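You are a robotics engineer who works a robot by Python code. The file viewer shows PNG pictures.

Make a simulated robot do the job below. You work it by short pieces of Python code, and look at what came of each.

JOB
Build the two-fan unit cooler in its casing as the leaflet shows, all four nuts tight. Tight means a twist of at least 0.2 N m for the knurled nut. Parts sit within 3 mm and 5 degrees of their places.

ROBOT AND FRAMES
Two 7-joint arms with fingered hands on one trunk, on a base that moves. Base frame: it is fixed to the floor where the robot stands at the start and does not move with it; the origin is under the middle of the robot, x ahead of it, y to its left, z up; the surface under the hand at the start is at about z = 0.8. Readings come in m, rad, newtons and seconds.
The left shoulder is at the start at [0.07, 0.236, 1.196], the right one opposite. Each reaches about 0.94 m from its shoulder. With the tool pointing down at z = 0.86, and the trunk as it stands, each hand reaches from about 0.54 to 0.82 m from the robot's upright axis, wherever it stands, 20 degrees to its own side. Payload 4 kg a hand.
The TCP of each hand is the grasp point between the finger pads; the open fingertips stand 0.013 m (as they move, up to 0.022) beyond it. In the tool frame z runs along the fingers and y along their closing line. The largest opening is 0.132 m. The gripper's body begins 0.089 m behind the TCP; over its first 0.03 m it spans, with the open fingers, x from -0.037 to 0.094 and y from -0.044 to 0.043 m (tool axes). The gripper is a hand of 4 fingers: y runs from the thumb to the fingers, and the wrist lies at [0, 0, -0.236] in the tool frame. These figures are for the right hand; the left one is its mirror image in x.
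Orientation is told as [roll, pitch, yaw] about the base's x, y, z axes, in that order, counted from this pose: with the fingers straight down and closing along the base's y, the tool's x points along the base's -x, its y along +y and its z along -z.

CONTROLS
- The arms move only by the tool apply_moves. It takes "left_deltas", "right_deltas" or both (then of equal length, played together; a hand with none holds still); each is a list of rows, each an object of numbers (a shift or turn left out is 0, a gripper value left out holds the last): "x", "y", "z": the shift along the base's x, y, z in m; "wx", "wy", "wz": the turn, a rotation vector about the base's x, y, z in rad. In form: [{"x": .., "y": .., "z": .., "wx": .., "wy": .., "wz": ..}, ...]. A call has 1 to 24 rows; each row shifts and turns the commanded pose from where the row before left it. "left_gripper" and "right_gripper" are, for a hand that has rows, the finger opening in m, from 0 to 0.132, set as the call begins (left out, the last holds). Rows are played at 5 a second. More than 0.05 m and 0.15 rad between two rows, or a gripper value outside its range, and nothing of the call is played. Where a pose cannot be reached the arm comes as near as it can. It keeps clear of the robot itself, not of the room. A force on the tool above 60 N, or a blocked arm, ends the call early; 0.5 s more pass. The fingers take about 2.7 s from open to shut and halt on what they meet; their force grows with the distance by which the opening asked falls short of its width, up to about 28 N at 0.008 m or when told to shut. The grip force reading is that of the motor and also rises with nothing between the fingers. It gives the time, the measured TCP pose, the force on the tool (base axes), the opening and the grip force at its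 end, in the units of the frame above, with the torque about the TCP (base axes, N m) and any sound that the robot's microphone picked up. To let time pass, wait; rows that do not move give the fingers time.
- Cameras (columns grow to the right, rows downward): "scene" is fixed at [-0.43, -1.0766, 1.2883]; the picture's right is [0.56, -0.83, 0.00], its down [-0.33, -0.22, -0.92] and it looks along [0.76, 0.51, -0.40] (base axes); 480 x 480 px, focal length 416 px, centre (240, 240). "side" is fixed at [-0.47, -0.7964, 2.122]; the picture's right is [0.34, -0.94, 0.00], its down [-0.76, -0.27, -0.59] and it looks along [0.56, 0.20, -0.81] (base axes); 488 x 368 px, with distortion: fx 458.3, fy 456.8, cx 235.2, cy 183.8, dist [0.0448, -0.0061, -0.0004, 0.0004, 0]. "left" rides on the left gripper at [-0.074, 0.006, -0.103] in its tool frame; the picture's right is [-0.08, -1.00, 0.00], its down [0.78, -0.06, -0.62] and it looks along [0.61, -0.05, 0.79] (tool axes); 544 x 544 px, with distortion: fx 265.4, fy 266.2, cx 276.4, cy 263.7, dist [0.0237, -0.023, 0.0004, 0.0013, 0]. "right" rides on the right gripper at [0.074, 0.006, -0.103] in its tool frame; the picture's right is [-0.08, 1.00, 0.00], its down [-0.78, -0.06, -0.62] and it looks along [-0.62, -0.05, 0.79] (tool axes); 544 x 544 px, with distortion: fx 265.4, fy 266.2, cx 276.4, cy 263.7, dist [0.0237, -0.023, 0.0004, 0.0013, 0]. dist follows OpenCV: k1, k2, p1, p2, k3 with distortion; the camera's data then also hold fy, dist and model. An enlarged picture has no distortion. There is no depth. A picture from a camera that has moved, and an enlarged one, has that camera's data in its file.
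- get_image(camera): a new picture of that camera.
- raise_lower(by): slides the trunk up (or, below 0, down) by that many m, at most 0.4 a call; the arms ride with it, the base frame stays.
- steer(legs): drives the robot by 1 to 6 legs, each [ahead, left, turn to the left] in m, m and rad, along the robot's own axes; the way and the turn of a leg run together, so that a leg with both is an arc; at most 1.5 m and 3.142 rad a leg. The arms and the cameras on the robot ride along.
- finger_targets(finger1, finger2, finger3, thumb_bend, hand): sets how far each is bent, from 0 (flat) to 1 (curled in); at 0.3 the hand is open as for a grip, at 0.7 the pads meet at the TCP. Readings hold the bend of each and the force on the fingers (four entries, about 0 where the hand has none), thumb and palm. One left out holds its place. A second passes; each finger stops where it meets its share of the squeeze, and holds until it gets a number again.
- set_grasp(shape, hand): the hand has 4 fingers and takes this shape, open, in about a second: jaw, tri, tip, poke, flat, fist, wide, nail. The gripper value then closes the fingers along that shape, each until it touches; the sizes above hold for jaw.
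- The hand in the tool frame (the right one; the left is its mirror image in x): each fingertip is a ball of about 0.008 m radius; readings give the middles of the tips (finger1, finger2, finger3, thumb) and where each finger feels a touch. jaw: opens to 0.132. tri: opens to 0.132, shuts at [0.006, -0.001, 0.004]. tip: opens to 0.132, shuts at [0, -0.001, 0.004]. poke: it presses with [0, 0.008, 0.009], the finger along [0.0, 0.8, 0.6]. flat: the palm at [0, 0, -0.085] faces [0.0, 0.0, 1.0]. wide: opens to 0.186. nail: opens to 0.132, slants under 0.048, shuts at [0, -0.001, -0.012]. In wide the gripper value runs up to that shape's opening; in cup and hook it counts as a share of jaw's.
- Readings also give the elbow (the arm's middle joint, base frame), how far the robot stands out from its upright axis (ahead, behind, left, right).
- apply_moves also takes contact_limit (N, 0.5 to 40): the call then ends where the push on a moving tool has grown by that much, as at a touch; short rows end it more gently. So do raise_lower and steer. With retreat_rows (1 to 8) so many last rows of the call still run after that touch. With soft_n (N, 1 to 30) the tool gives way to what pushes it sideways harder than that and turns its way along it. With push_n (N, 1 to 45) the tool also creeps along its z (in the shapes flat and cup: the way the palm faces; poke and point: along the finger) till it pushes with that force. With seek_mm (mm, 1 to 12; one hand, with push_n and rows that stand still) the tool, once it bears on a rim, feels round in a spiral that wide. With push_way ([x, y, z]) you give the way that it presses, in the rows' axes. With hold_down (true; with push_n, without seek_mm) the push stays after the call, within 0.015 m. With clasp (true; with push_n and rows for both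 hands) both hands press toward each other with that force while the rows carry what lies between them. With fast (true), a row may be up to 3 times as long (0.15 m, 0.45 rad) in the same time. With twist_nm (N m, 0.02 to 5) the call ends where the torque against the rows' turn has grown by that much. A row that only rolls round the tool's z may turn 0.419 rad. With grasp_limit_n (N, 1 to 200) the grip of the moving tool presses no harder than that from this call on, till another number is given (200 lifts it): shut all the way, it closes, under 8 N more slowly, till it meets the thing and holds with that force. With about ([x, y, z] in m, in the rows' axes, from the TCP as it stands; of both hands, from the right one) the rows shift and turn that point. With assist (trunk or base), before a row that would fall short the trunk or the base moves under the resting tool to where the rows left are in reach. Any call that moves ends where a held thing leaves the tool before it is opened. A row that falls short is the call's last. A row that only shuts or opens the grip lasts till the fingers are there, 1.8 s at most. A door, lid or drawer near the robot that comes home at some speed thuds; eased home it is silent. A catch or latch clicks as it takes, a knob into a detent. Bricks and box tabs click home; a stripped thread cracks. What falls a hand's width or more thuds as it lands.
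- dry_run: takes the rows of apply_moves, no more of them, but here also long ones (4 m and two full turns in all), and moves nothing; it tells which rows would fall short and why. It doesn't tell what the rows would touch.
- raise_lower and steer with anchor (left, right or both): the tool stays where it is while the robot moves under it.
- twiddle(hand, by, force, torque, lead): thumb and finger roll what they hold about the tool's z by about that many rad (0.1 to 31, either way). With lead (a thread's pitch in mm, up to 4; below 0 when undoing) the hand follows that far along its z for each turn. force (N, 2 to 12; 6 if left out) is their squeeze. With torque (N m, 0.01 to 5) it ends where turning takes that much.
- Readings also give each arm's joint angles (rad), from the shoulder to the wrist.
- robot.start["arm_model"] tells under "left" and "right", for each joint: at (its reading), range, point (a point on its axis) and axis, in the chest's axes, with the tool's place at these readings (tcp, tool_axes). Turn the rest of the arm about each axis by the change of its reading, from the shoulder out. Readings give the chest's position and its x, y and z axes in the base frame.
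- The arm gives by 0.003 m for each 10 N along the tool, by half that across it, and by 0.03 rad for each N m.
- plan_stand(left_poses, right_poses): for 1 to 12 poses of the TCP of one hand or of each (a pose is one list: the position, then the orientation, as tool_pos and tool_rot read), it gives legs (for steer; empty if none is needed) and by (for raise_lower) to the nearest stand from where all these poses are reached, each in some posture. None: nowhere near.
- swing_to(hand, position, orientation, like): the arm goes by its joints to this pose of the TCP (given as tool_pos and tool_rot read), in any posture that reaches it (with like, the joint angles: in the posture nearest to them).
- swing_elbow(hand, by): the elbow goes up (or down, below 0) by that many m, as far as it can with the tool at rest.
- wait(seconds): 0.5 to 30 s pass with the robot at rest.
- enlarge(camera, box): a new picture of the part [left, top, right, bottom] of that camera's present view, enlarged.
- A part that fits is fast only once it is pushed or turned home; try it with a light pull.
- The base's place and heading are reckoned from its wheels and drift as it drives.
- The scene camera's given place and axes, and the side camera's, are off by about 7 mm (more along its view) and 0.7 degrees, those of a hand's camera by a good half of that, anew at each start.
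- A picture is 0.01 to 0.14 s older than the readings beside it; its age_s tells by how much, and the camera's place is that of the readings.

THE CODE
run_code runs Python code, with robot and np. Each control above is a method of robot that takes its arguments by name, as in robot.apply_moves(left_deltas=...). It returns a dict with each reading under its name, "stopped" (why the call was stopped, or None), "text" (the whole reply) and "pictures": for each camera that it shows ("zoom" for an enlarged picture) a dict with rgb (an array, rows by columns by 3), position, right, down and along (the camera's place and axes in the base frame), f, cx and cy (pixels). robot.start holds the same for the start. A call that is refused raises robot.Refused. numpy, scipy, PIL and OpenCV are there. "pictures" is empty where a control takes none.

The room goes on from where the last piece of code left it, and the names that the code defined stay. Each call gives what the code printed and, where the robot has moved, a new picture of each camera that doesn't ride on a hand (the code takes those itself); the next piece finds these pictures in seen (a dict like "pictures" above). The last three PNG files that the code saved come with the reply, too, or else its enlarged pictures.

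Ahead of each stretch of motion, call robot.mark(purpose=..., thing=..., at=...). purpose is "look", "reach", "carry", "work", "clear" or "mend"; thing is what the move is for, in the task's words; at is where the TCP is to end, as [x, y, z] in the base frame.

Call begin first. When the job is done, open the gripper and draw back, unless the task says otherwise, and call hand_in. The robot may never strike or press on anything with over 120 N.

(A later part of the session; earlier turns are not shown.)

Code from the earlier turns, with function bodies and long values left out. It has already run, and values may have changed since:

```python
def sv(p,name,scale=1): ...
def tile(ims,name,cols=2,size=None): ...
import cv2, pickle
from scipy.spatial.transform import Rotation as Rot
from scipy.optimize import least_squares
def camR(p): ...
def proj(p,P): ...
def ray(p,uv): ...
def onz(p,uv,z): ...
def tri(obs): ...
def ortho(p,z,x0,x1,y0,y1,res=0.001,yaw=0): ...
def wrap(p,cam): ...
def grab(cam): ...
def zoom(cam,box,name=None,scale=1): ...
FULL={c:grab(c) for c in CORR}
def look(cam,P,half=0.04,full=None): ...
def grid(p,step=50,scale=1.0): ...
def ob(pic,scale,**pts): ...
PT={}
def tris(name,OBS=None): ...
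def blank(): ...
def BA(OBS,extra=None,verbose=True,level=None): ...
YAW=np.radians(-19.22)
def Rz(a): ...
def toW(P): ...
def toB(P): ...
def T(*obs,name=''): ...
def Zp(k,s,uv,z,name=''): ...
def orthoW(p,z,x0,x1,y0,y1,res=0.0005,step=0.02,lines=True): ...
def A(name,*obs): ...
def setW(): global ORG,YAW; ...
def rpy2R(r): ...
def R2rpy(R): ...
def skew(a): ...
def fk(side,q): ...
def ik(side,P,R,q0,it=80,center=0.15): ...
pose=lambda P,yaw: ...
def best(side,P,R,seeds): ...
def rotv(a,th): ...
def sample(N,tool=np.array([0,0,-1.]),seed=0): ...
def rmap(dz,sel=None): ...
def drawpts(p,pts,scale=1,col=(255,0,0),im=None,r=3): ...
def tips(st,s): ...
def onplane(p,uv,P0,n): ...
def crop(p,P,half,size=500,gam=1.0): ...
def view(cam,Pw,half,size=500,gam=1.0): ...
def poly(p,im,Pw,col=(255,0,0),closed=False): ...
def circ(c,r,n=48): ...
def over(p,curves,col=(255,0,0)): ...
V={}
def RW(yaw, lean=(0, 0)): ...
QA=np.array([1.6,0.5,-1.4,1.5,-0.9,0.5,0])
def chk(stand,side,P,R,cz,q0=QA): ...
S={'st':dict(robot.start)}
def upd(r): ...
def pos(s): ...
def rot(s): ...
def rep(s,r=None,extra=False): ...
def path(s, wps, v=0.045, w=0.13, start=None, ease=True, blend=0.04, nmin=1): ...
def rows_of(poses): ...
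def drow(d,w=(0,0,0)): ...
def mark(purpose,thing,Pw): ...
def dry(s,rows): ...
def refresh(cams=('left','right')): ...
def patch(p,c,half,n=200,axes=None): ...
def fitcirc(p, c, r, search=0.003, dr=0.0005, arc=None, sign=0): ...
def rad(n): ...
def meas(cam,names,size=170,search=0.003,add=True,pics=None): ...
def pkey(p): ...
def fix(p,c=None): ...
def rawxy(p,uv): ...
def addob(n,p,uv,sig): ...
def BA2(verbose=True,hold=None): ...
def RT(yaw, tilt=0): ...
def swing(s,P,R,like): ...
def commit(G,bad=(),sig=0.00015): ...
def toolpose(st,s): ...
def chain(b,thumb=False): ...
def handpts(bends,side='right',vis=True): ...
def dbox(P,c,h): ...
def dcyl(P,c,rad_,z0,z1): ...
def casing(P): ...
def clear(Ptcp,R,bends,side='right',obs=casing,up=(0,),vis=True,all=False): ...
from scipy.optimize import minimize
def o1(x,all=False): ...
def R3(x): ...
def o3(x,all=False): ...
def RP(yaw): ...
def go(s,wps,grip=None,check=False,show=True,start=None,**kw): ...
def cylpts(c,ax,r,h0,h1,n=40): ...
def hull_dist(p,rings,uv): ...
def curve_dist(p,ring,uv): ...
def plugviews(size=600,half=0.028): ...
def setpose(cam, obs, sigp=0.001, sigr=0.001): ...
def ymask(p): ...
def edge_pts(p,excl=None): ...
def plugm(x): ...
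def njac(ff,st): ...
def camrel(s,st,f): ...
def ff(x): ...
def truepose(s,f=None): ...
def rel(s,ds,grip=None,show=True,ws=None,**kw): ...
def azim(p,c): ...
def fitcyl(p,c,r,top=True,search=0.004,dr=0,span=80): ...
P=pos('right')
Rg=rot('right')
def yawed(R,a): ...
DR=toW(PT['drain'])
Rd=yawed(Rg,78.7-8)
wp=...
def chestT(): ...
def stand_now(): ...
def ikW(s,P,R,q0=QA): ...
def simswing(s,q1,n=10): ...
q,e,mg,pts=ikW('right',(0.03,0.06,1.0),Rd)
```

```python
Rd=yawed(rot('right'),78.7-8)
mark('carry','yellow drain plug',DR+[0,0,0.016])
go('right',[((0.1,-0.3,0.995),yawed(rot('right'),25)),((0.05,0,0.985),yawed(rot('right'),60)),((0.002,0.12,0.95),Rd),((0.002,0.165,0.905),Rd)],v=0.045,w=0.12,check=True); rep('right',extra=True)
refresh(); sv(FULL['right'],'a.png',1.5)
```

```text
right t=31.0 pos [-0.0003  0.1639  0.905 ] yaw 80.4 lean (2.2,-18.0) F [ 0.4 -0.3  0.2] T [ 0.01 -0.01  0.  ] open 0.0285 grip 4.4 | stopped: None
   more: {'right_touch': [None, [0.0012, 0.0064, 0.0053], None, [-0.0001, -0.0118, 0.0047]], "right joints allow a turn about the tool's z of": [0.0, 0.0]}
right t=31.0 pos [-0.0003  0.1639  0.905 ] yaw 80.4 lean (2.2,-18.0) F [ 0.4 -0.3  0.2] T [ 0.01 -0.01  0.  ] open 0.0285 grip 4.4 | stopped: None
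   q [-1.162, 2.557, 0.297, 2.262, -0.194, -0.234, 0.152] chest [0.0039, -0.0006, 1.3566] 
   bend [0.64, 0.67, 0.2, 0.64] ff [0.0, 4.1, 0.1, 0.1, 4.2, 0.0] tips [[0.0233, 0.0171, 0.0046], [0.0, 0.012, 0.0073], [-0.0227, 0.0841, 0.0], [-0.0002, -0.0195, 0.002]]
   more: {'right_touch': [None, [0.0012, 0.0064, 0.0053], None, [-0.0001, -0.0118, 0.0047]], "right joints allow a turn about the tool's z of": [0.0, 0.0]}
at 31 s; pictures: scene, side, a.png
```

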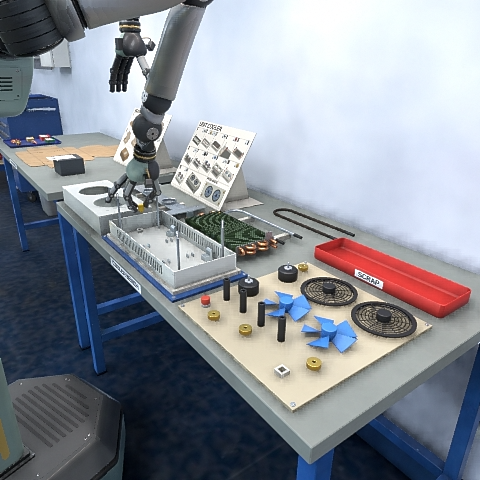

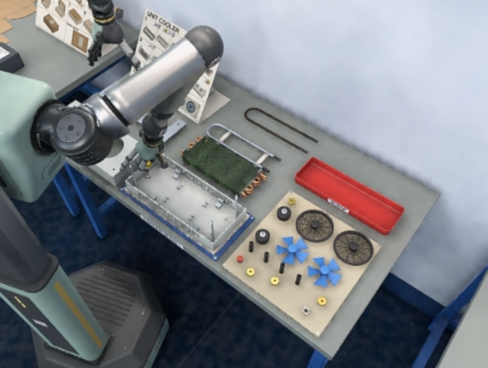

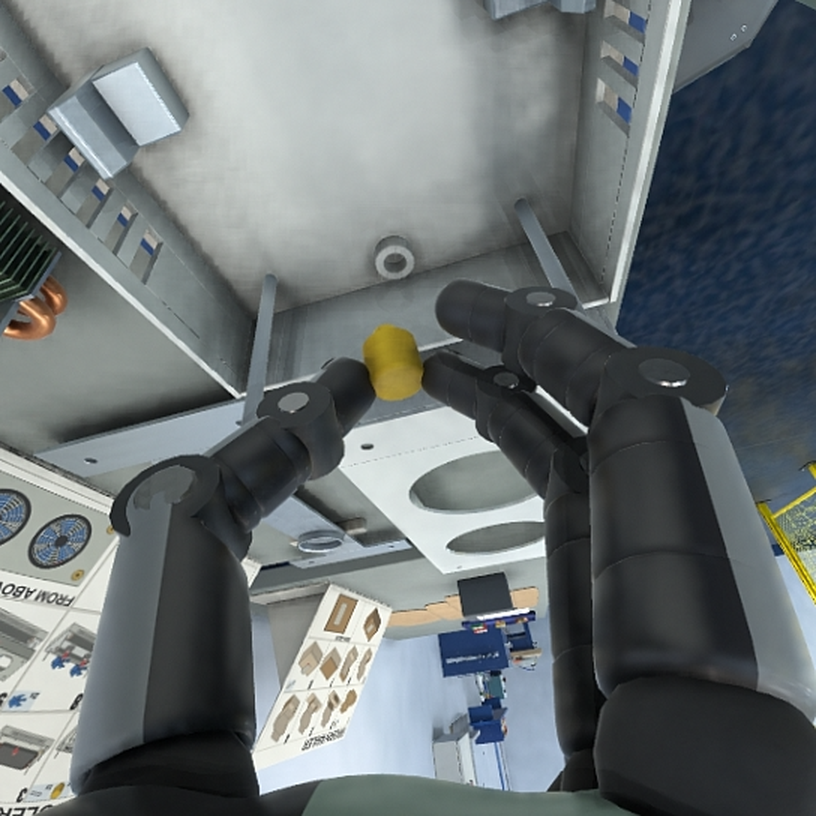

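```python
bends=[0.64,0.67,0.2,0.64]
print({k:float(v) for k,v in clear(pos('right'),rot('right'),bends,all=True).items()})
qn=np.array(S['st']['right_joint angles'])
for P in [(0,0.183,0.88),(0,0.183,0.86),(0,0.183,0.84)]:
    q,e,mg,pts=ikW('right',P,Rd,qn); print(P,'e %.4f'%e,np.round(q,2),np.round(mg,2),pts[3])
print(dry('right',rows_of(path('right',[((0,0.184,0.89),Rd),((0,0.184,0.835),Rd)],v=0.01))))
G={}; G['right'],ims=meas('right',['drain','lidFR','brNR'],search=0.004); tile(ims,'a.png',3)
V['m1']=view('right',pos('right')-[0,0,0.01],0.022,600); V['m2']=view('scene',pos('right')-[0,0,0.01],0.022,600);V['m3']=view('side',pos('right')-[0,0,0.01],0.022,600);V['m4']=view('left',pos('right')-[0,0,0.01],0.022,600); tile([V['m1'],V['m2'],V['m3'],V['m4']],'b.png',2)
```

```text
{'floor': 9.0, 'wallL': 9.0, 'wallR': 9.0, 'wallF': 9.0, 'studFL': 9.0, 'studFR': 9.0, 'wallN': 9.0, 'studNL': -3.3, 'studNR': 9.0}
(0, 0.183, 0.88) e 0.0982 [-1.15  2.57  0.34  2.19 -0.18 -0.24  0.17] [0.   0.   2.22 0.33 1.28 1.77 8.83] [ 0.3495 -0.4133  0.096 ]
(0, 0.183, 0.86) e 0.1442 [-1.15  2.57  0.33  2.15 -0.14 -0.25  0.16] [0.   0.   2.23 0.36 1.32 1.76 8.84] [ 0.3494 -0.4136  0.0958]
(0, 0.183, 0.84) e 0.1887 [-1.15  2.57  0.32  2.12 -0.11 -0.27  0.14] [0.   0.   2.25 0.39 1.36 1.74 8.86] [ 0.3493 -0.4139  0.0956]
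right hand would fall short: row 1, 2, 3, 4, 5, 6, 7, 8, 9 (row 1: joint 1, 2 at its end (1 is at the shoulder); short by 0.006 m and 0.0 rad; another posture of the arm reaches the last pose; with assist the robot looks for a place from which the rows are in reach)
right drain [-0.5 -1.6]; right lidFR [-0.6 -1.9]; right brNR [-0.4 -2.1];
at 31 s; pictures: scene, side, a.png, b.png
```

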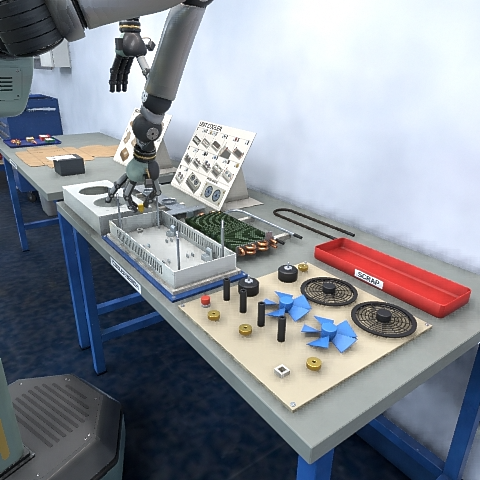

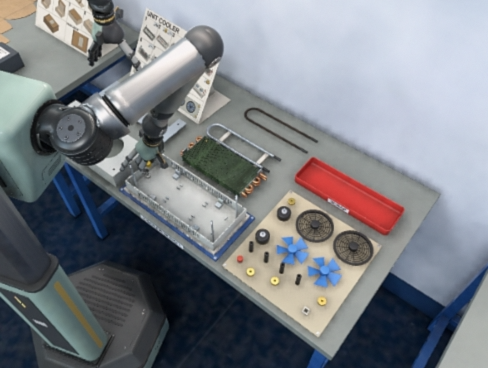

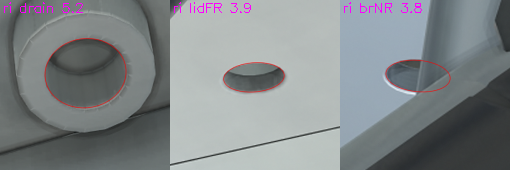

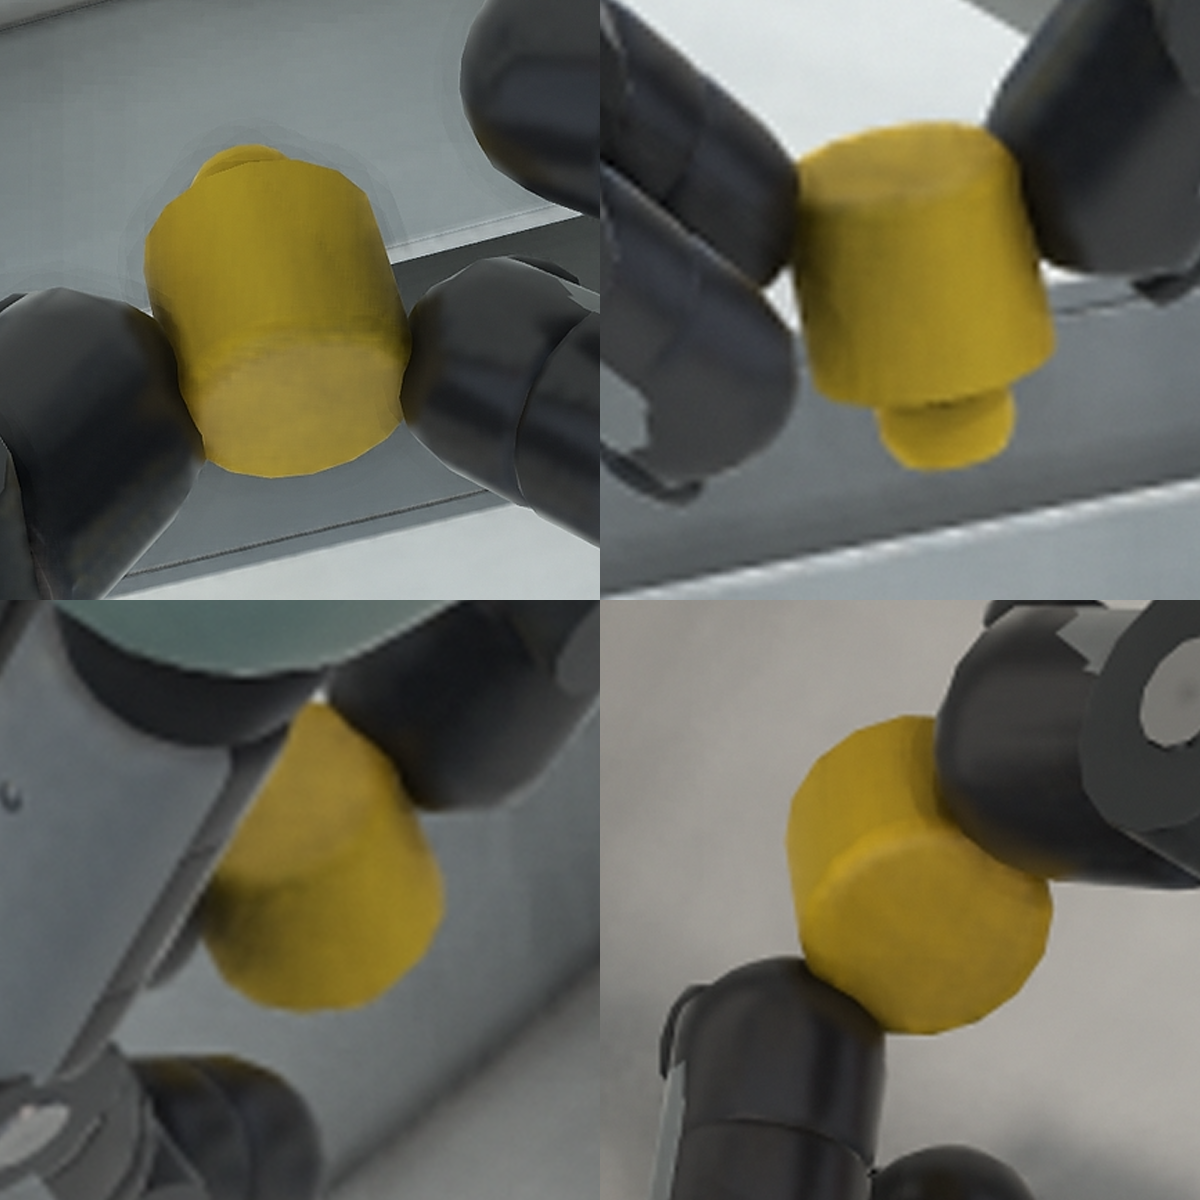

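```python
commit(G,bad={('right','brNR')}); 
G2={}; G2['left'],ims=meas('left',['lidFR','lidNR','brNR','jFL','jNL','lidFL','lidNL'],search=0.004); commit(G2); tile(ims,'b.png',7)
SIGP=0.0007; BA2(); setW()
def hmask(p,h0,h1,smin=130,vmin=45):
    hsv=cv2.cvtColor(cv2.GaussianBlur(p['rgb'],(0,0),1.2),cv2.COLOR_RGB2HSV); H=hsv[...,0].astype(int)*2
    return (((H-h0)%360)<=((h1-h0)%360))&(hsv[...,1]>smin)&(hsv[...,2]>vmin)
def outline(p,m,darkv=72,step=6,occl=None):
    m=cv2.morphologyEx(m.astype(np.uint8),cv2.MORPH_OPEN,np.ones((5,5))); n,lab,stt,cen=cv2.connectedComponentsWithStats(m); k=1+np.argmax(stt[1:,4]); m=(lab==k).astype(np.uint8)
    d=((p['rgb'].max(2)<darkv)&(m==0)).astype(np.uint8); d=cv2.morphologyEx(d,cv2.MORPH_OPEN,np.ones((5,5))); d=cv2.dilate(d,np.ones((19,19)))
    C=max(cv2.findContours(m,cv2.RETR_EXTERNAL,cv2.CHAIN_APPROX_NONE)[0],key=len)[::step,0]
    return C+0.5,np.array([not d[c[1],c[0]] for c in C])
def axv(a,b): return np.array([np.sin(b),np.sin(a)*np.cos(b),np.cos(a)*np.cos(b)])
def revolve(c,ax,prof): return [cylpts(c,ax,r,h,h,48)[0] for r,h in prof]
PLUGP=[[(0.009,0),(0.009,0.0143),(0.0085,0.0155),(0.0073,0.016)],[(0.00475,0),(0.00475,-0.005),(0.004,-0.007)]]
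def fitrev(parts,views,x0,tiltsig=0.3,zsig=None):
    def ff(x):
        ax=axv(x[3],x[4]); bodies=[revolve(x[:3],ax,pr_) for pr_ in parts]; r=[]
        for p,(C,free),wgt in views:
            d=np.max([hull_dist(p,b,C) for b in bodies],0); q=fix(p); mmpp=((toB(x[:3])-q['position'])@q['along'])/q['f']*1000
            r.append(np.where(free,d,np.minimum(d,0))*mmpp/0.15*wgt)
        return np.concatenate(r+[x[3:5]/tiltsig]+([[(x[2]-x0[2])/zsig]] if zsig else []))
    s=least_squares(ff,x0,jac=njac(ff,[3e-5]*3+[2e-3]*2),x_scale=[.001]*3+[.05]*2,loss='cauchy',f_scale=2)
    x=s.x; print('fit',x[:3],'tilt toward +y %.1f, +x %.1f'%tuple(np.degrees(x[3:5])),'med res %.2f mm'%(np.median(np.abs(s.fun[s.fun!=0]))*0.15)); return x
def showrev(parts,views,x,name='a.png',cols=4,size=None):
    ims=[]
    for p,(C,free),w_ in views:
        im=over(p,sum([revolve(x[:3],axv(x[3],x[4]),[pr_[0],pr_[-1]]) for pr_ in parts],[]))
        for c,f_ in zip(C,free): cv2.circle(im,(int(c[0]),int(c[1])),2,(0,255,0) if f_ else (0,0,255),-1)
        ims.append(im)
    tile(ims,name,cols,size)
vs=[(V[k],outline(V[k],hmask(V[k],35,62)),w_) for k,w_ in [('m1',1),('m2',1),('m4',0.5)]]
xp=fitrev(PLUGP,vs,np.r_[pos('right')+[0.003,0,-0.016],0,0]); showrev(PLUGP,vs,xp,cols=3,size=480)
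Pt,Rt=truepose('right'); print('true',Pt,'read',pos('right'),'plug in tool',(xp[:3]-Pt)@Rt,axv(xp[3],xp[4])@Rt,'drain',toW(PT['drain']))
```

```text
left lidFR [ 0.9 -0.9]; left lidNR [ 0.7 -1. ]; left brNR [ 0.8 -0.8]; left jFL [ 0.7 -0.9]; left jNL [ 0.8 -1. ]; left lidFL [ 0.8 -2.1]; left lidNL [ 1.  -2.1]; 
scene deg [-0.47  0.37  0.81] mm [-0.3 -0.1  2.7] sd [0.03 0.07 0.04] [1.3 1.5 1.5]
side deg [-0.46 -0.1  -0.39] mm [ 0.2 -0.6 -8.7] sd [0.06 0.07 0.07] [1.7 2.  2. ]
left deg [-0.17  0.36 -0.17] mm [2.2 1.8 0.3] sd [0.08 0.07 0.08] [1.3 1.2 1.5]
right deg [-0.46  0.04 -0.16] mm [ 2.3 -0.9  5.1] sd [0.06 0.08 0.07] [0.9 1.3 1.1]
   left [ 0.5537 -0.0676  1.3175] [-0.1  0.5  0.3 -0.4  0.3  0.1]
   left [ 0.554  -0.0653  1.1573] [ 0.1  0.1 -1.1  0.7  0.1 -0.3]
   left [ 0.5545 -0.066   1.3167] [-0.3 -0.2  0.7 -0.1 -0.3  0.2]
   right [-0.0198 -0.7984  0.9573] [-0.1  0.4  0.  -0.8 -0.3  0.6]
   right [-0.0117 -0.7793  1.1045] [ 0.  -1.2  0.5  0.9  0.6 -0.1]
   right [ 0.318  -0.2658  0.9816] [ 0.  -0.1  0.2 -0.   0.1  0.1]
   right [ 0.3682 -0.4628  1.1726] [ 0.1  0.8 -1.   0.2 -0.2  0. ]
   right [ 0.3691 -0.4632  1.3317] [-0.6  0.1  0.2 -0.1 -0.4 -0.1]
rms 0.57 worst [('c2', 'side', [0.4, -2.4]), ('c1', 'side', [-0.2, -2.1]), ('c8', 'scene', [-0.1, 2.1]), ('c1', 'right', [0.7, -1.9]), ('c6', 'scene', [0.5, 1.8])]
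ORG [ 0.3126 -0.3334  0.    ] -19.2938851046955
fit [0.0024 0.1645 0.889 ] tilt toward +y 4.2, +x -4.3 med res 0.15 mm
true [-0.0013  0.166   0.9051] read [-0.0007  0.1647  0.905 ] plug in tool [ 0.0055 -0.0053  0.0147] [-0.348   0.1784 -0.9204] drain [-0.0002  0.1825  0.8225]
at 31 s; pictures: b.png, a.png
```

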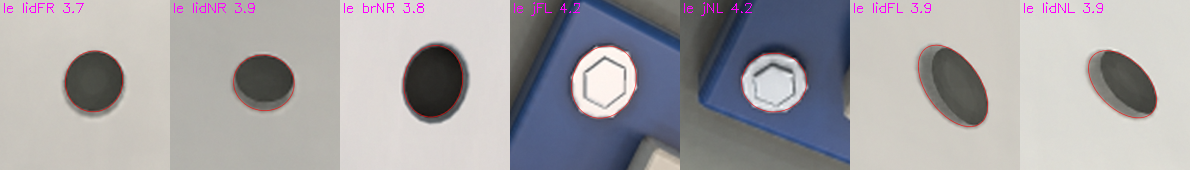

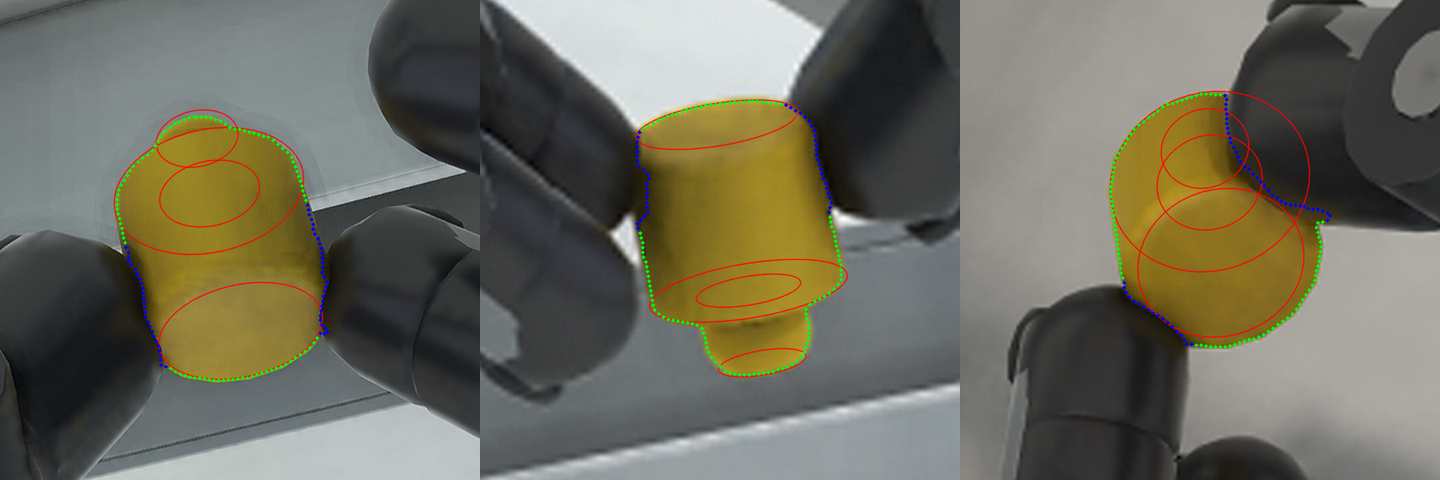

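```python
pin=(xp[:3]-Pt)@Rt; ain=axv(xp[3],xp[4])@Rt; DR=toW(PT['drain'])
bends=[0.645,0.665,0.2,0.645]
def Rof(x): return Rz(np.radians(x[0]))@Rot.from_rotvec(np.radians([-x[1],x[2],0])).as_matrix()@Rt
def oo(x,all=False):
    R=Rof(x); a=R@ain; c=clear(DR-R@pin,R,bends,up=(0,0.015,0.03,0.06),all=all)
    return c if all else -c[0]*1000+0.5*max(0,np.degrees(np.arccos(a[2]))-1.5)
s=minimize(oo,[0,-3,3],method='Nelder-Mead',options=dict(maxfev=200,initial_simplex=np.r_[[[0,-3,3]],np.array([0,-3,3])+np.eye(3)*3])); Rins=Rof(s.x); print(s.x,np.degrees(np.arcsin((Rins@ain)[:2])),{k:float(v) for k,v in oo(s.x,True).items() if v<9})
Pins=DR-Rins@pin; print(Pins)
stand,cz=stand_now()
for z in (1.28,1.24,1.2):
  for P,R in [(Pt,Rt),(Pins+[0,0,0.05],Rins),(Pins,Rins)]:
    q,e,mg,pts=chk(stand,'right',P,R,z,qn+[0.05,-0.05,0,0,-0.3,0,0]); print(z,P,'e %.4f'%e,np.round(q,2),np.round(mg[:6],2))
blank()
```

```text
[ 0.8709 -5.5343  4.9369] [ 0.6313 -1.3606] {'floor': 6.4, 'wallL': 2.9, 'studFL': 2.9, 'wallN': 5.8, 'studNL': 2.9}
[-0.0025  0.1824  0.8389]
1.28 [-0.0013  0.166   0.9051] e 0.0000 [-0.99  2.35  0.46  2.38 -0.5  -0.12  0.21] [0.16 0.21 2.11 0.13 0.97 1.88]
1.28 [-0.0025  0.1824  0.8889] e 0.0000 [-1.05  2.36  0.41  2.29 -0.34 -0.02  0.12] [0.1  0.21 2.16 0.22 1.13 1.99]
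1.28 [-0.0025  0.1824  0.8389] e 0.0197 [-1.15  2.47  0.33  2.21 -0.16 -0.07  0.08] [0.   0.09 2.24 0.31 1.3  1.93]
1.24 [-0.0013  0.166   0.9051] e 0.0000 [-0.87  2.31  0.5   2.43 -0.59 -0.04  0.26] [0.28 0.26 2.07 0.08 0.88 1.97]
1.24 [-0.0025  0.1824  0.8889] e 0.0000 [-0.93  2.31  0.44  2.35 -0.43  0.04  0.17] [0.22 0.26 2.13 0.16 1.04 1.97]
1.24 [-0.0025  0.1824  0.8389] e 0.0000 [-1.08  2.37  0.4   2.28 -0.32 -0.03  0.11] [0.07 0.2  2.16 0.24 1.15 1.97]
1.2 [-0.0013  0.166   0.9051] e 0.0000 [-0.75  2.27  0.54  2.47 -0.67  0.07  0.32] [0.41 0.3  2.02 0.04 0.8  1.94]
1.2 [-0.0025  0.1824  0.8889] e 0.0000 [-0.81  2.26  0.47  2.4  -0.52  0.12  0.23] [0.35 0.3  2.09 0.11 0.95 1.89]
1.2 [-0.0025  0.1824  0.8389] e 0.0000 [-0.96  2.32  0.43  2.34 -0.41  0.02  0.16] [0.19 0.25 2.14 0.17 1.06 1.98]
at 31 s; pictures: z.png
```

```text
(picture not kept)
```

```python
mark('carry','yellow drain plug',Pins)
upd(robot.raise_lower(by=-0.13,anchor='right')); rep('right',extra=True)
def pathclear(s,poses,bends,obs=casing,vis=True):
    best=(9,)
    for (Pa,Ra),(Pb,Rb) in zip(poses[:-1],poses[1:]):
        for t in (0.33,0.67,1):
            c=clear(Pa+t*(Pb-Pa),Rb,bends,side=s,obs=obs,vis=vis)
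            if c[0]<best[0]: best=(round(float(c[0]),4),c[1],int(c[2]),Pa+t*(Pb-Pa))
    return best
wp=[(Pins+[0,0,0.064],Rins),(Pins+[0,0,0.016],Rins)]
ps=path('right',wp,v=0.008,w=0.04,blend=0.004); print(len(ps),pathclear('right',ps[1:],bends),dry('right',rows_of(ps)))
print(dry('right',rows_of(path('right',wp+[(Pins-[0,0,0.005],Rins)],v=0.008,w=0.04,blend=0.004))))
blank()
```

```text
right t=33.6 pos [-0.0007  0.1661  0.9046] yaw 80.5 lean (2.3,-18.1) F [ 0.3 -0.1 -0.1] T [-0.    0.01  0.02] open 0.0285 grip 4.3 | stopped: None
   q [-0.696, 2.51, 0.29, 2.463, -0.351, 0.0, 0.326] chest [0.0034, -0.0003, 1.2247] 
   bend [0.64, 0.67, 0.2, 0.64] ff [0.0, 4.1, 0.0, 0.1, 4.1, 0.0] tips [[0.0233, 0.0171, 0.0046], [0.0, 0.012, 0.0073], [-0.0227, 0.0841, 0.0], [-0.0002, -0.0195, 0.002]]
   more: {'right_touch': [None, [0.0007, 0.0065, 0.0053], None, [0.0004, -0.0125, 0.0047]]}
12 (0.0011, 'studNL', 45, array([-0.0011,  0.17  ,  0.9042])) every row is in reach
every row is in reach
at 34 s; pictures: scene, side, z.png
```

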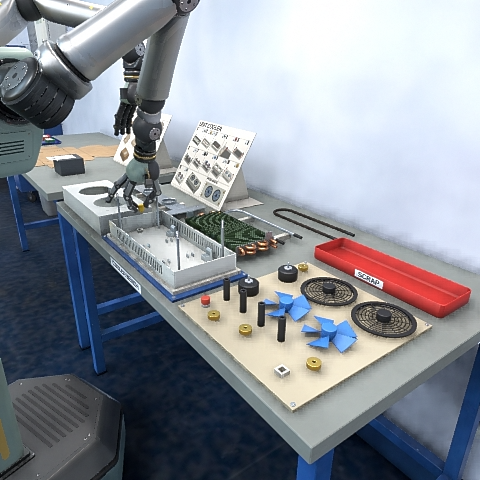

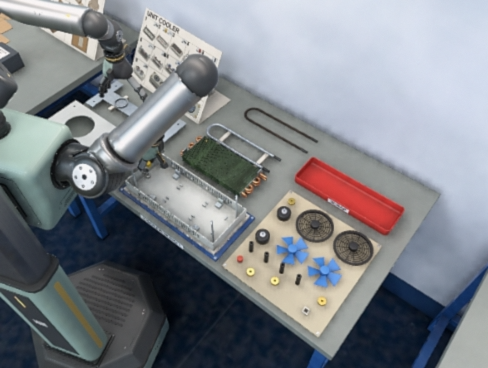

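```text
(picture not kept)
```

```python
def locate(s,names,search=0.004,show=None):
    FULL[s]=grab(s); g,ims=meas(s,names,search=search); k,e=setpose(s,[(p,uv,toW(PT[n])) for n,p,uv in g]); 
    if show: tile(ims,show,len(ims))
    P,R=truepose(s); print('true',P,'read',pos(s),'res',np.round(e,2)); return P,R
st0=locate('right',['drain','lidFR'])
go('right',[(Pins+[0,0,0.064],Rins),(Pins+[0,0,0.016],Rins)],v=0.008,w=0.04,blend=0.004,start=st0,contact_limit=5); rep('right',extra=True)
refresh()
V['m1']=view('right',DR+[0,0,0.012],0.024,600); V['m2']=view('scene',DR+[0,0,0.012],0.024,600);V['m3']=view('side',DR+[0,0,0.012],0.024,600)
tile([over(V[k],[circ(DR,0.0052),circ(DR,0.009)]) for k in ['m1','m2','m3']],'a.png',3); sv(FULL['right'],'b.png',1.3)
```

```text
right drain [-0.2 -1.6]; right lidFR [-0.8 -3.1]; 
true [-0.0008  0.1675  0.9045] read [-0.0007  0.1661  0.9046] res [-0.01 -0.01  0.02  0.04]
right t=36.6 pos [-0.0021  0.1807  0.855 ] yaw 81.8 lean (7.4,-23.2) F [-0.8 -0.4 -0.7] T [ 0.01 -0.02  0.01] open 0.0285 grip 3.5 | stopped: None
   more: {'right_touch': [None, [0.0, 0.0063, 0.0048], None, [-0.0002, -0.0119, 0.0042]], "right joints allow a turn about the tool's z of": [2.793, -3.142]}
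right t=36.6 pos [-0.0021  0.1807  0.855 ] yaw 81.8 lean (7.4,-23.2) F [-0.8 -0.4 -0.7] T [ 0.01 -0.02  0.01] open 0.0285 grip 3.5 | stopped: None
   q [-0.956, 2.372, 0.38, 2.335, -0.344, 0.007, 0.166] chest [0.0037, -0.0005, 1.2242] 
   bend [0.64, 0.67, 0.2, 0.64] ff [0.0, 4.0, 0.1, 0.0, 4.1, 0.1] tips [[0.0233, 0.0171, 0.0046], [0.0, 0.012, 0.0073], [-0.0227, 0.0841, 0.0], [-0.0002, -0.0195, 0.002]]
   more: {'right_touch': [None, [0.0, 0.0063, 0.0048], None, [-0.0002, -0.0119, 0.0042]], "right joints allow a turn about the tool's z of": [2.793, -3.142]}
at 37 s; pictures: scene, side, a.png, b.png
```

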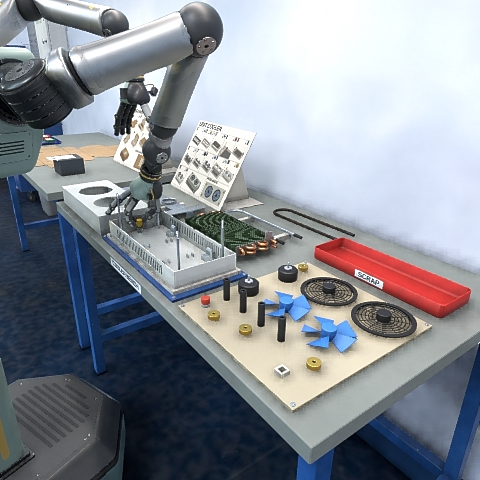

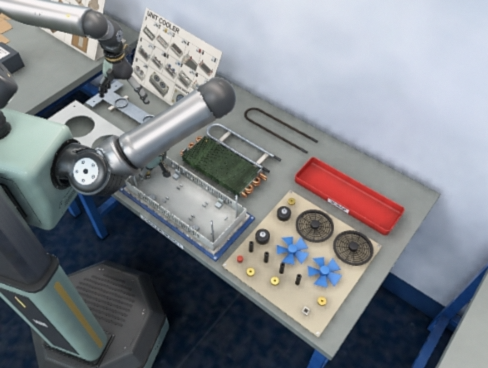

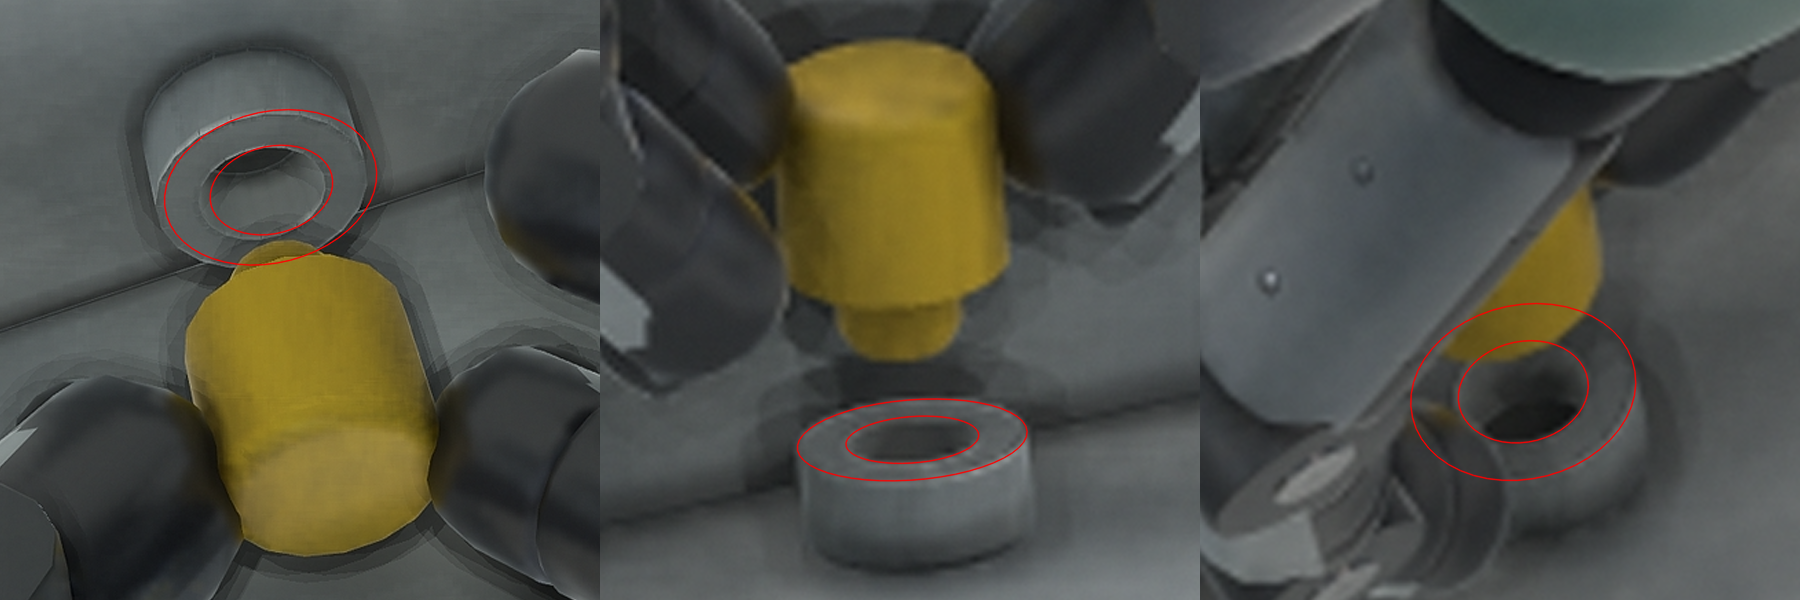

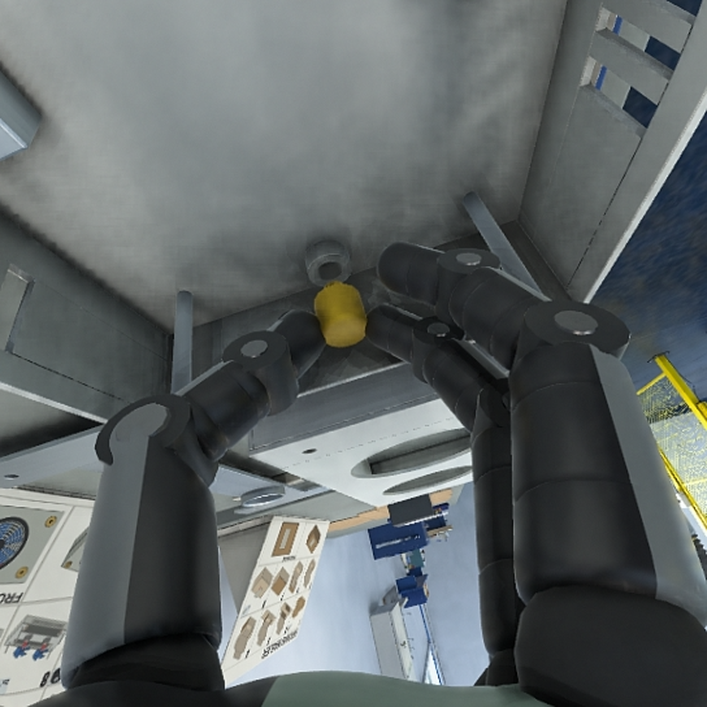

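```python
cc,rr,sc=fitcirc(V['m1'],DR,0.0052,0.003,0.0004); print(cc-DR,rr)
print(setpose('right',[(V['m1'],proj(fix(V['m1']),toB(cc))[0],DR)]))
vs=[(V[k],outline(V[k],hmask(V[k],35,62,150,70),darkv=58),w_) for k,w_ in [('m1',1),('m2',1)]]
Pt,Rt=truepose('right'); a=Rt@ain
xp=fitrev(PLUGP,vs,np.r_[Pt+Rt@pin,np.arcsin(a[1]),np.arcsin(a[0])]); showrev(PLUGP,vs,xp,cols=3,size=480)
tipc=xp[:3]-0.007*axv(xp[3],xp[4]); print('stem tip - drain',tipc-DR,'pred',Pt+Rt@(pin-0.007*ain)-DR)
```

```text
[0.0008 0.0001 0.    ] 0.0053437499999999995
(array([-0.    , -0.0001, -0.    ,  0.0007, -0.0003, -0.    ]), array([ 0.0158, -0.0069]))
fit [-0.      0.1844  0.8368] tilt toward +y -3.5, +x -1.8 med res 0.64 mm
stem tip - drain [0.0004 0.0023 0.0073] pred [-0.      0.0003  0.0079]
at 37 s; pictures: a.png
```

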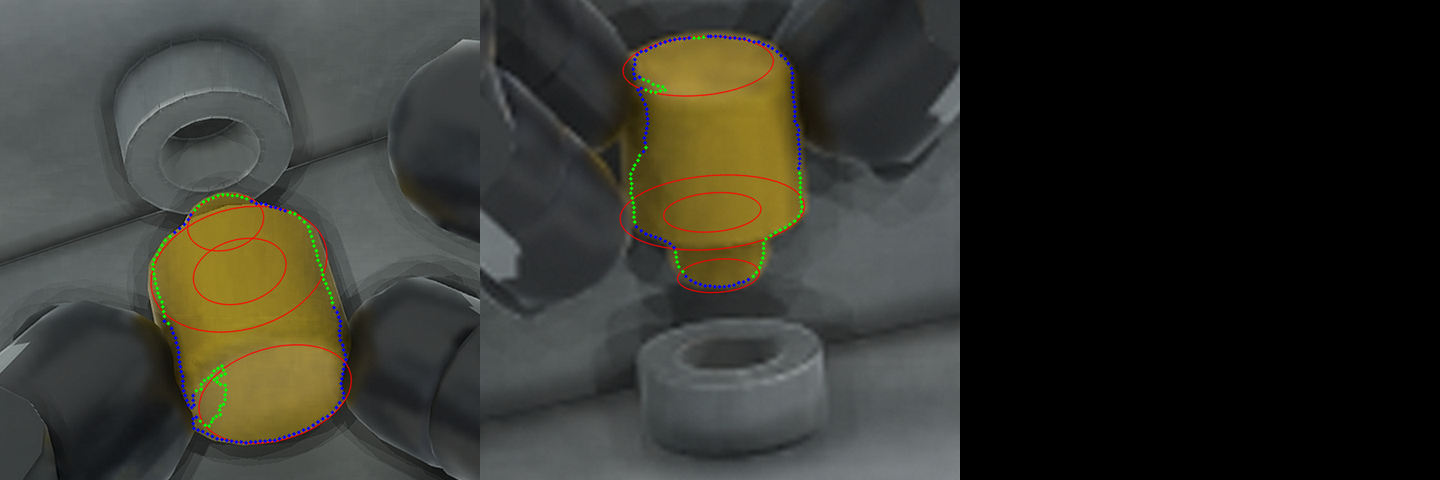

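```python
vs=[(V[k],outline(V[k],hmask(V[k],35,62,120,42),darkv=45),w_) for k,w_ in [('m1',1),('m2',1)]]
xp=fitrev(PLUGP,vs,np.r_[Pt+Rt@pin,np.arcsin(a[1]),np.arcsin(a[0])]); showrev(PLUGP,vs,xp,cols=2,size=480)
tipc=xp[:3]-0.007*axv(xp[3],xp[4]); print('stem tip - drain',tipc-DR)
```

```text
fit [0.0002 0.1838 0.8371] tilt toward +y -5.3, +x -0.5 med res 0.28 mm
stem tip - drain [0.0004 0.0019 0.0077]
at 37 s; pictures: a.png
```

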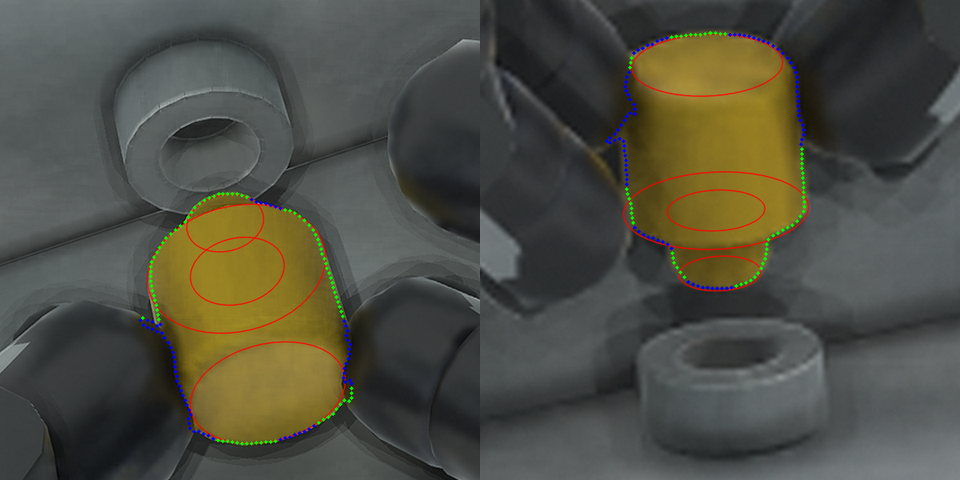

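```python
mark('work','yellow drain plug',Pins)
rel('right',[(-0.0002,-0.0008,-0.003)]+[(0,0,-0.002)]*2+[(0,0,-0.0015)]*7,contact_limit=3,show=False); rep('right',extra=True)
refresh(['right'])
def drainviews():
    V['m1']=view('right',DR+[0,0,0.008],0.022,600); V['m2']=view('scene',DR+[0,0,0.008],0.022,600)
    tile([over(V[k],[circ(DR,0.009),circ(DR+[0,0,0.0143],0.009)]) for k in ['m1','m2']],'a.png',2)
drainviews()
```

```text
right t=38.5 pos [-0.0036  0.1802  0.8455] yaw 82.0 lean (7.4,-23.1) F [1.6 0.  2.1] T [-0.02 -0.05 -0.03] open 0.0295 grip 3.7 | stopped: stopped in row 7 (right hand): the force on the tool changed by as much as was asked; the commanded pose now lies on the row's line, as far along as the tool got
   q [-0.984, 2.374, 0.377, 2.328, -0.332, -0.01, 0.15] chest [0.0035, -0.0006, 1.2242] 
   bend [0.64, 0.68, 0.2, 0.65] ff [0.0, 3.3, 0.0, 0.0, 4.6, 0.1] tips [[0.0233, 0.0171, 0.0046], [-0.0003, 0.0108, 0.007], [-0.0227, 0.0841, 0.0], [0.0002, -0.02, 0.0052]]
   more: {'right_touch': [None, [-0.0002, 0.0049, 0.0046], None, [-0.0006, -0.0126, 0.0063]], "right joints allow a turn about the tool's z of": [2.793, -3.142], 'stopped in row 7 (right hand)': "the force on the tool changed by as much as was asked; the commanded pose now lies on the row's line, as far along as the tool got"}
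at 39 s; pictures: scene, side, a.png
```

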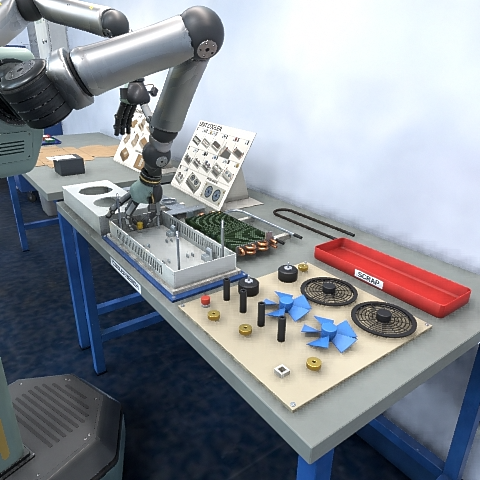

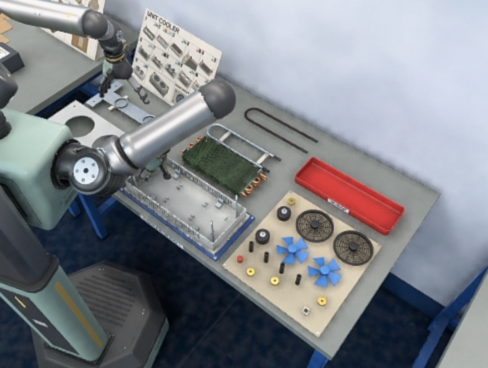

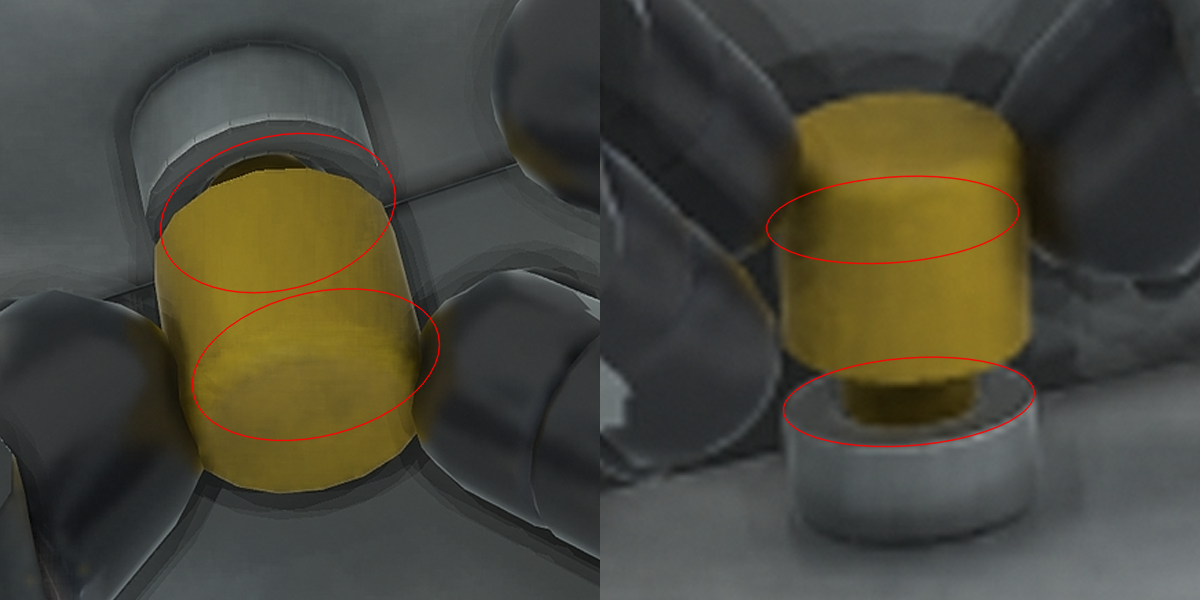

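```python
def bosspose():
    a=azim(V['m1'],DR); cc,rr,sc=fitcirc(V['m1'],DR,0.009,0.003,0,arc=(a-70,a+70)); print('boss',cc-DR)
    setpose('right',[(V['m1'],proj(fix(V['m1']),toB(cc))[0],DR)])
bosspose()
vs=[(V[k],outline(V[k],hmask(V[k],35,62,120,42),darkv=50),w_) for k,w_ in [('m1',1),('m2',1)]]
xp=fitrev(PLUGP[:1],vs,np.r_[DR+[0,0,0.005],-0.1,0]); showrev(PLUGP,vs,xp,cols=2,size=480)
print('base-drain',xp[:3]-DR,'pinch-drain',xp[:3]+0.011*axv(xp[3],xp[4])-DR,'tip',xp[:3]-0.007*axv(xp[3],xp[4])-DR)
```

```text
boss [ 0.0006 -0.0018  0.    ]
fit [0.0003 0.1837 0.8273] tilt toward +y -13.2, +x -0.9 med res 0.20 mm
base-drain [0.0005 0.0012 0.0048] pinch-drain [ 0.0003 -0.0013  0.0155] tip [ 0.0006  0.0028 -0.002 ]
at 39 s; pictures: a.png
```

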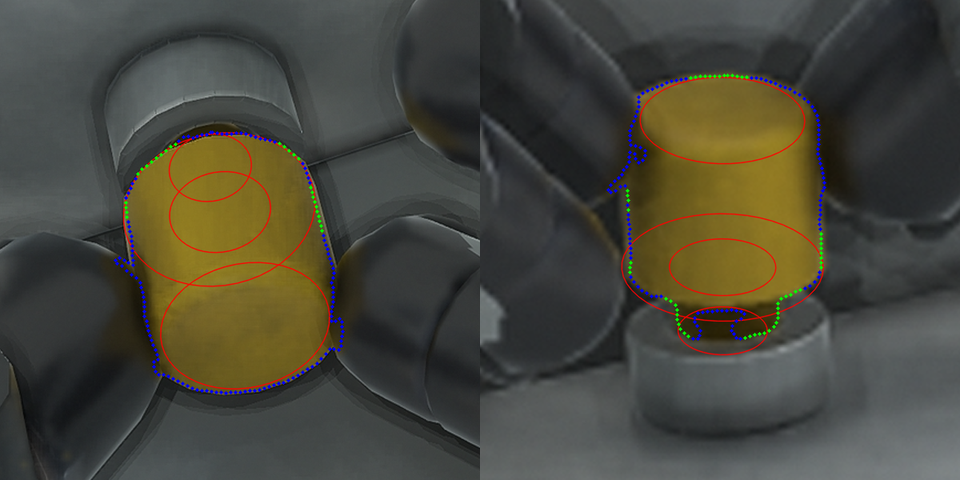

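```python
rel('right',[(0.0005,0.0012,0),(0.0005,0.0012,-0.0002),(0.0002,0.0007,-0.0008)]+[(0,0,-0.001)]*6,contact_limit=3,show=False); rep('right',extra=True)
refresh(['right']); drainviews()
```

```text
right t=40.4 pos [-0.0013  0.183   0.8442] yaw 82.0 lean (7.4,-23.1) F [0.3 0.2 1.2] T [-0.    0.01 -0.01] open 0.0271 grip 6.1 | stopped: stopped in row 7 (right hand): the force on the tool changed by as much as was asked; the commanded pose now lies on the row's line, as far along as the tool got
   q [-0.995, 2.384, 0.387, 2.316, -0.33, -0.007, 0.157] chest [0.0054, -0.0011, 1.2255] 
   bend [0.64, 0.66, 0.2, 0.66] ff [0.0, 5.3, 0.0, 0.0, 6.3, 0.0] tips [[0.0233, 0.0171, 0.0046], [0.0002, 0.0123, 0.0069], [-0.0227, 0.0841, 0.0], [0.0006, -0.0168, 0.0038]]
   more: {'right_touch': [None, [0.0002, 0.0083, 0.0056], None, [0.0002, -0.0096, 0.0059]], "right joints allow a turn about the tool's z of": [2.793, -3.142], 'stopped in row 7 (right hand)': "the force on the tool changed by as much as was asked; the commanded pose now lies on the row's line, as far along as the tool got"}
at 40 s; pictures: scene, side, a.png
```

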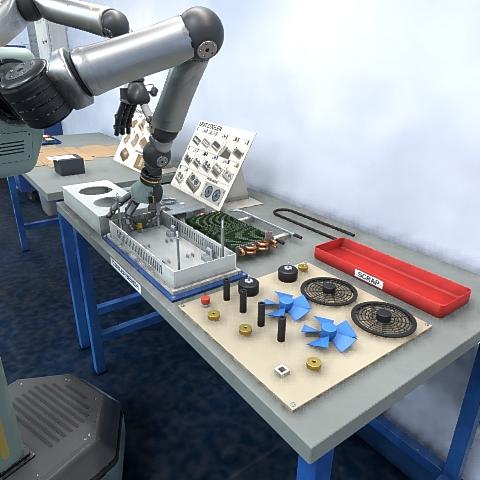

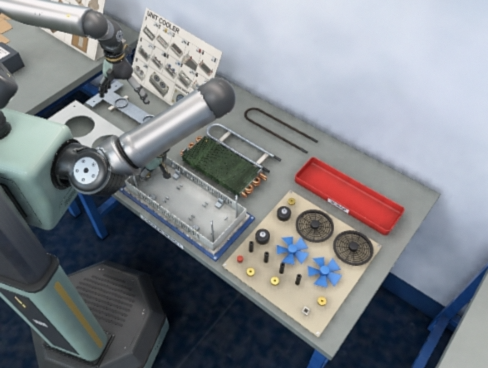

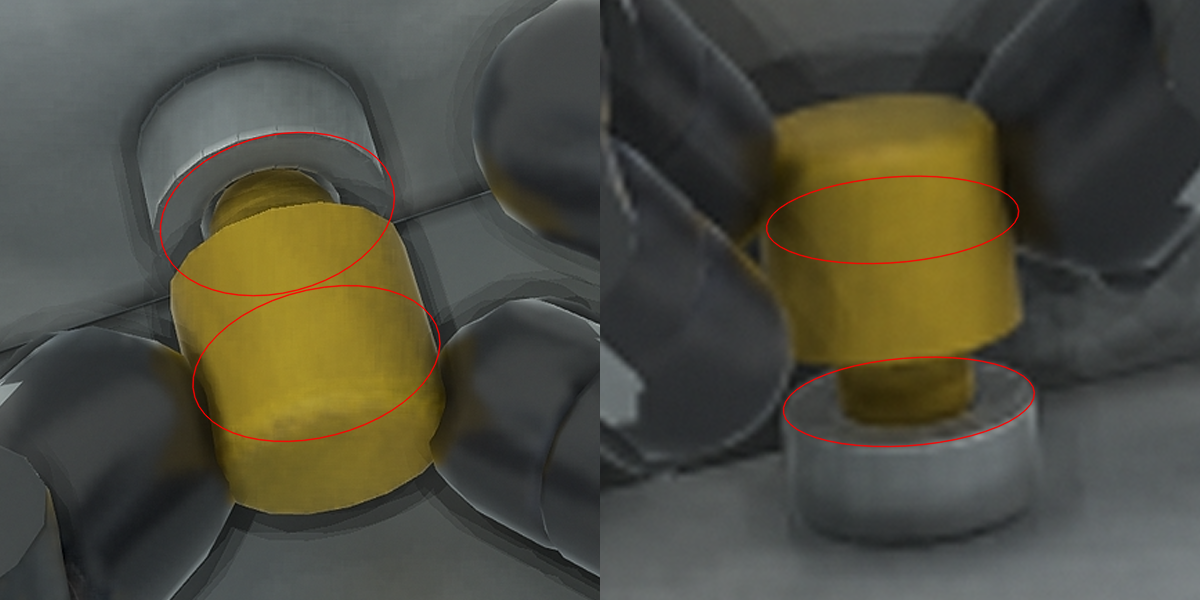

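```python
V['m3']=view('side',DR+[0,0,0.008],0.022,600); FULL['left']=grab('left'); V['m4']=view('left',DR+[0,0,0.012],0.03,600)
bosspose()
vs=[(V[k],outline(V[k],hmask(V[k],35,62,130,30),darkv=50),w_) for k,w_ in [('m1',1),('m2',1)]]
xp=fitrev(PLUGP,vs,np.r_[DR+[0,0,0.005],0.1,0]); showrev(PLUGP,vs,xp,cols=2,size=600)
print('base-drain',xp[:3]-DR,'pinch-drain',xp[:3]+0.011*axv(xp[3],xp[4])-DR,'tip',xp[:3]-0.007*axv(xp[3],xp[4])-DR)
Pt,Rt=truepose('right'); print(Pt,Pins,{k:float(v) for k,v in clear(Pt,Rt,[0.64,0.665,0.2,0.655],all=True).items() if v<9})
V['m5']=view('scene',(0,0.18,0.88),0.1,700); V['m6']=view('left',(0,0.18,0.88),0.1,700)
tile([V['m3'],V['m4'],V['m5'],V['m6']],'b.png',2)
```

```text
boss [ 0.0005 -0.0002  0.    ]
fit [0.     0.1842 0.827 ] tilt toward +y 6.4, +x 1.1 med res 0.22 mm
base-drain [0.0003 0.0017 0.0045] pinch-drain [0.0005 0.0029 0.0155] tip [ 0.0001  0.0009 -0.0024]
[-0.0011  0.1843  0.844 ] [-0.0025  0.1824  0.8389] {'wallL': 1.1, 'studFL': -0.0, 'studNL': 5.6}
at 40 s; pictures: a.png, b.png
```

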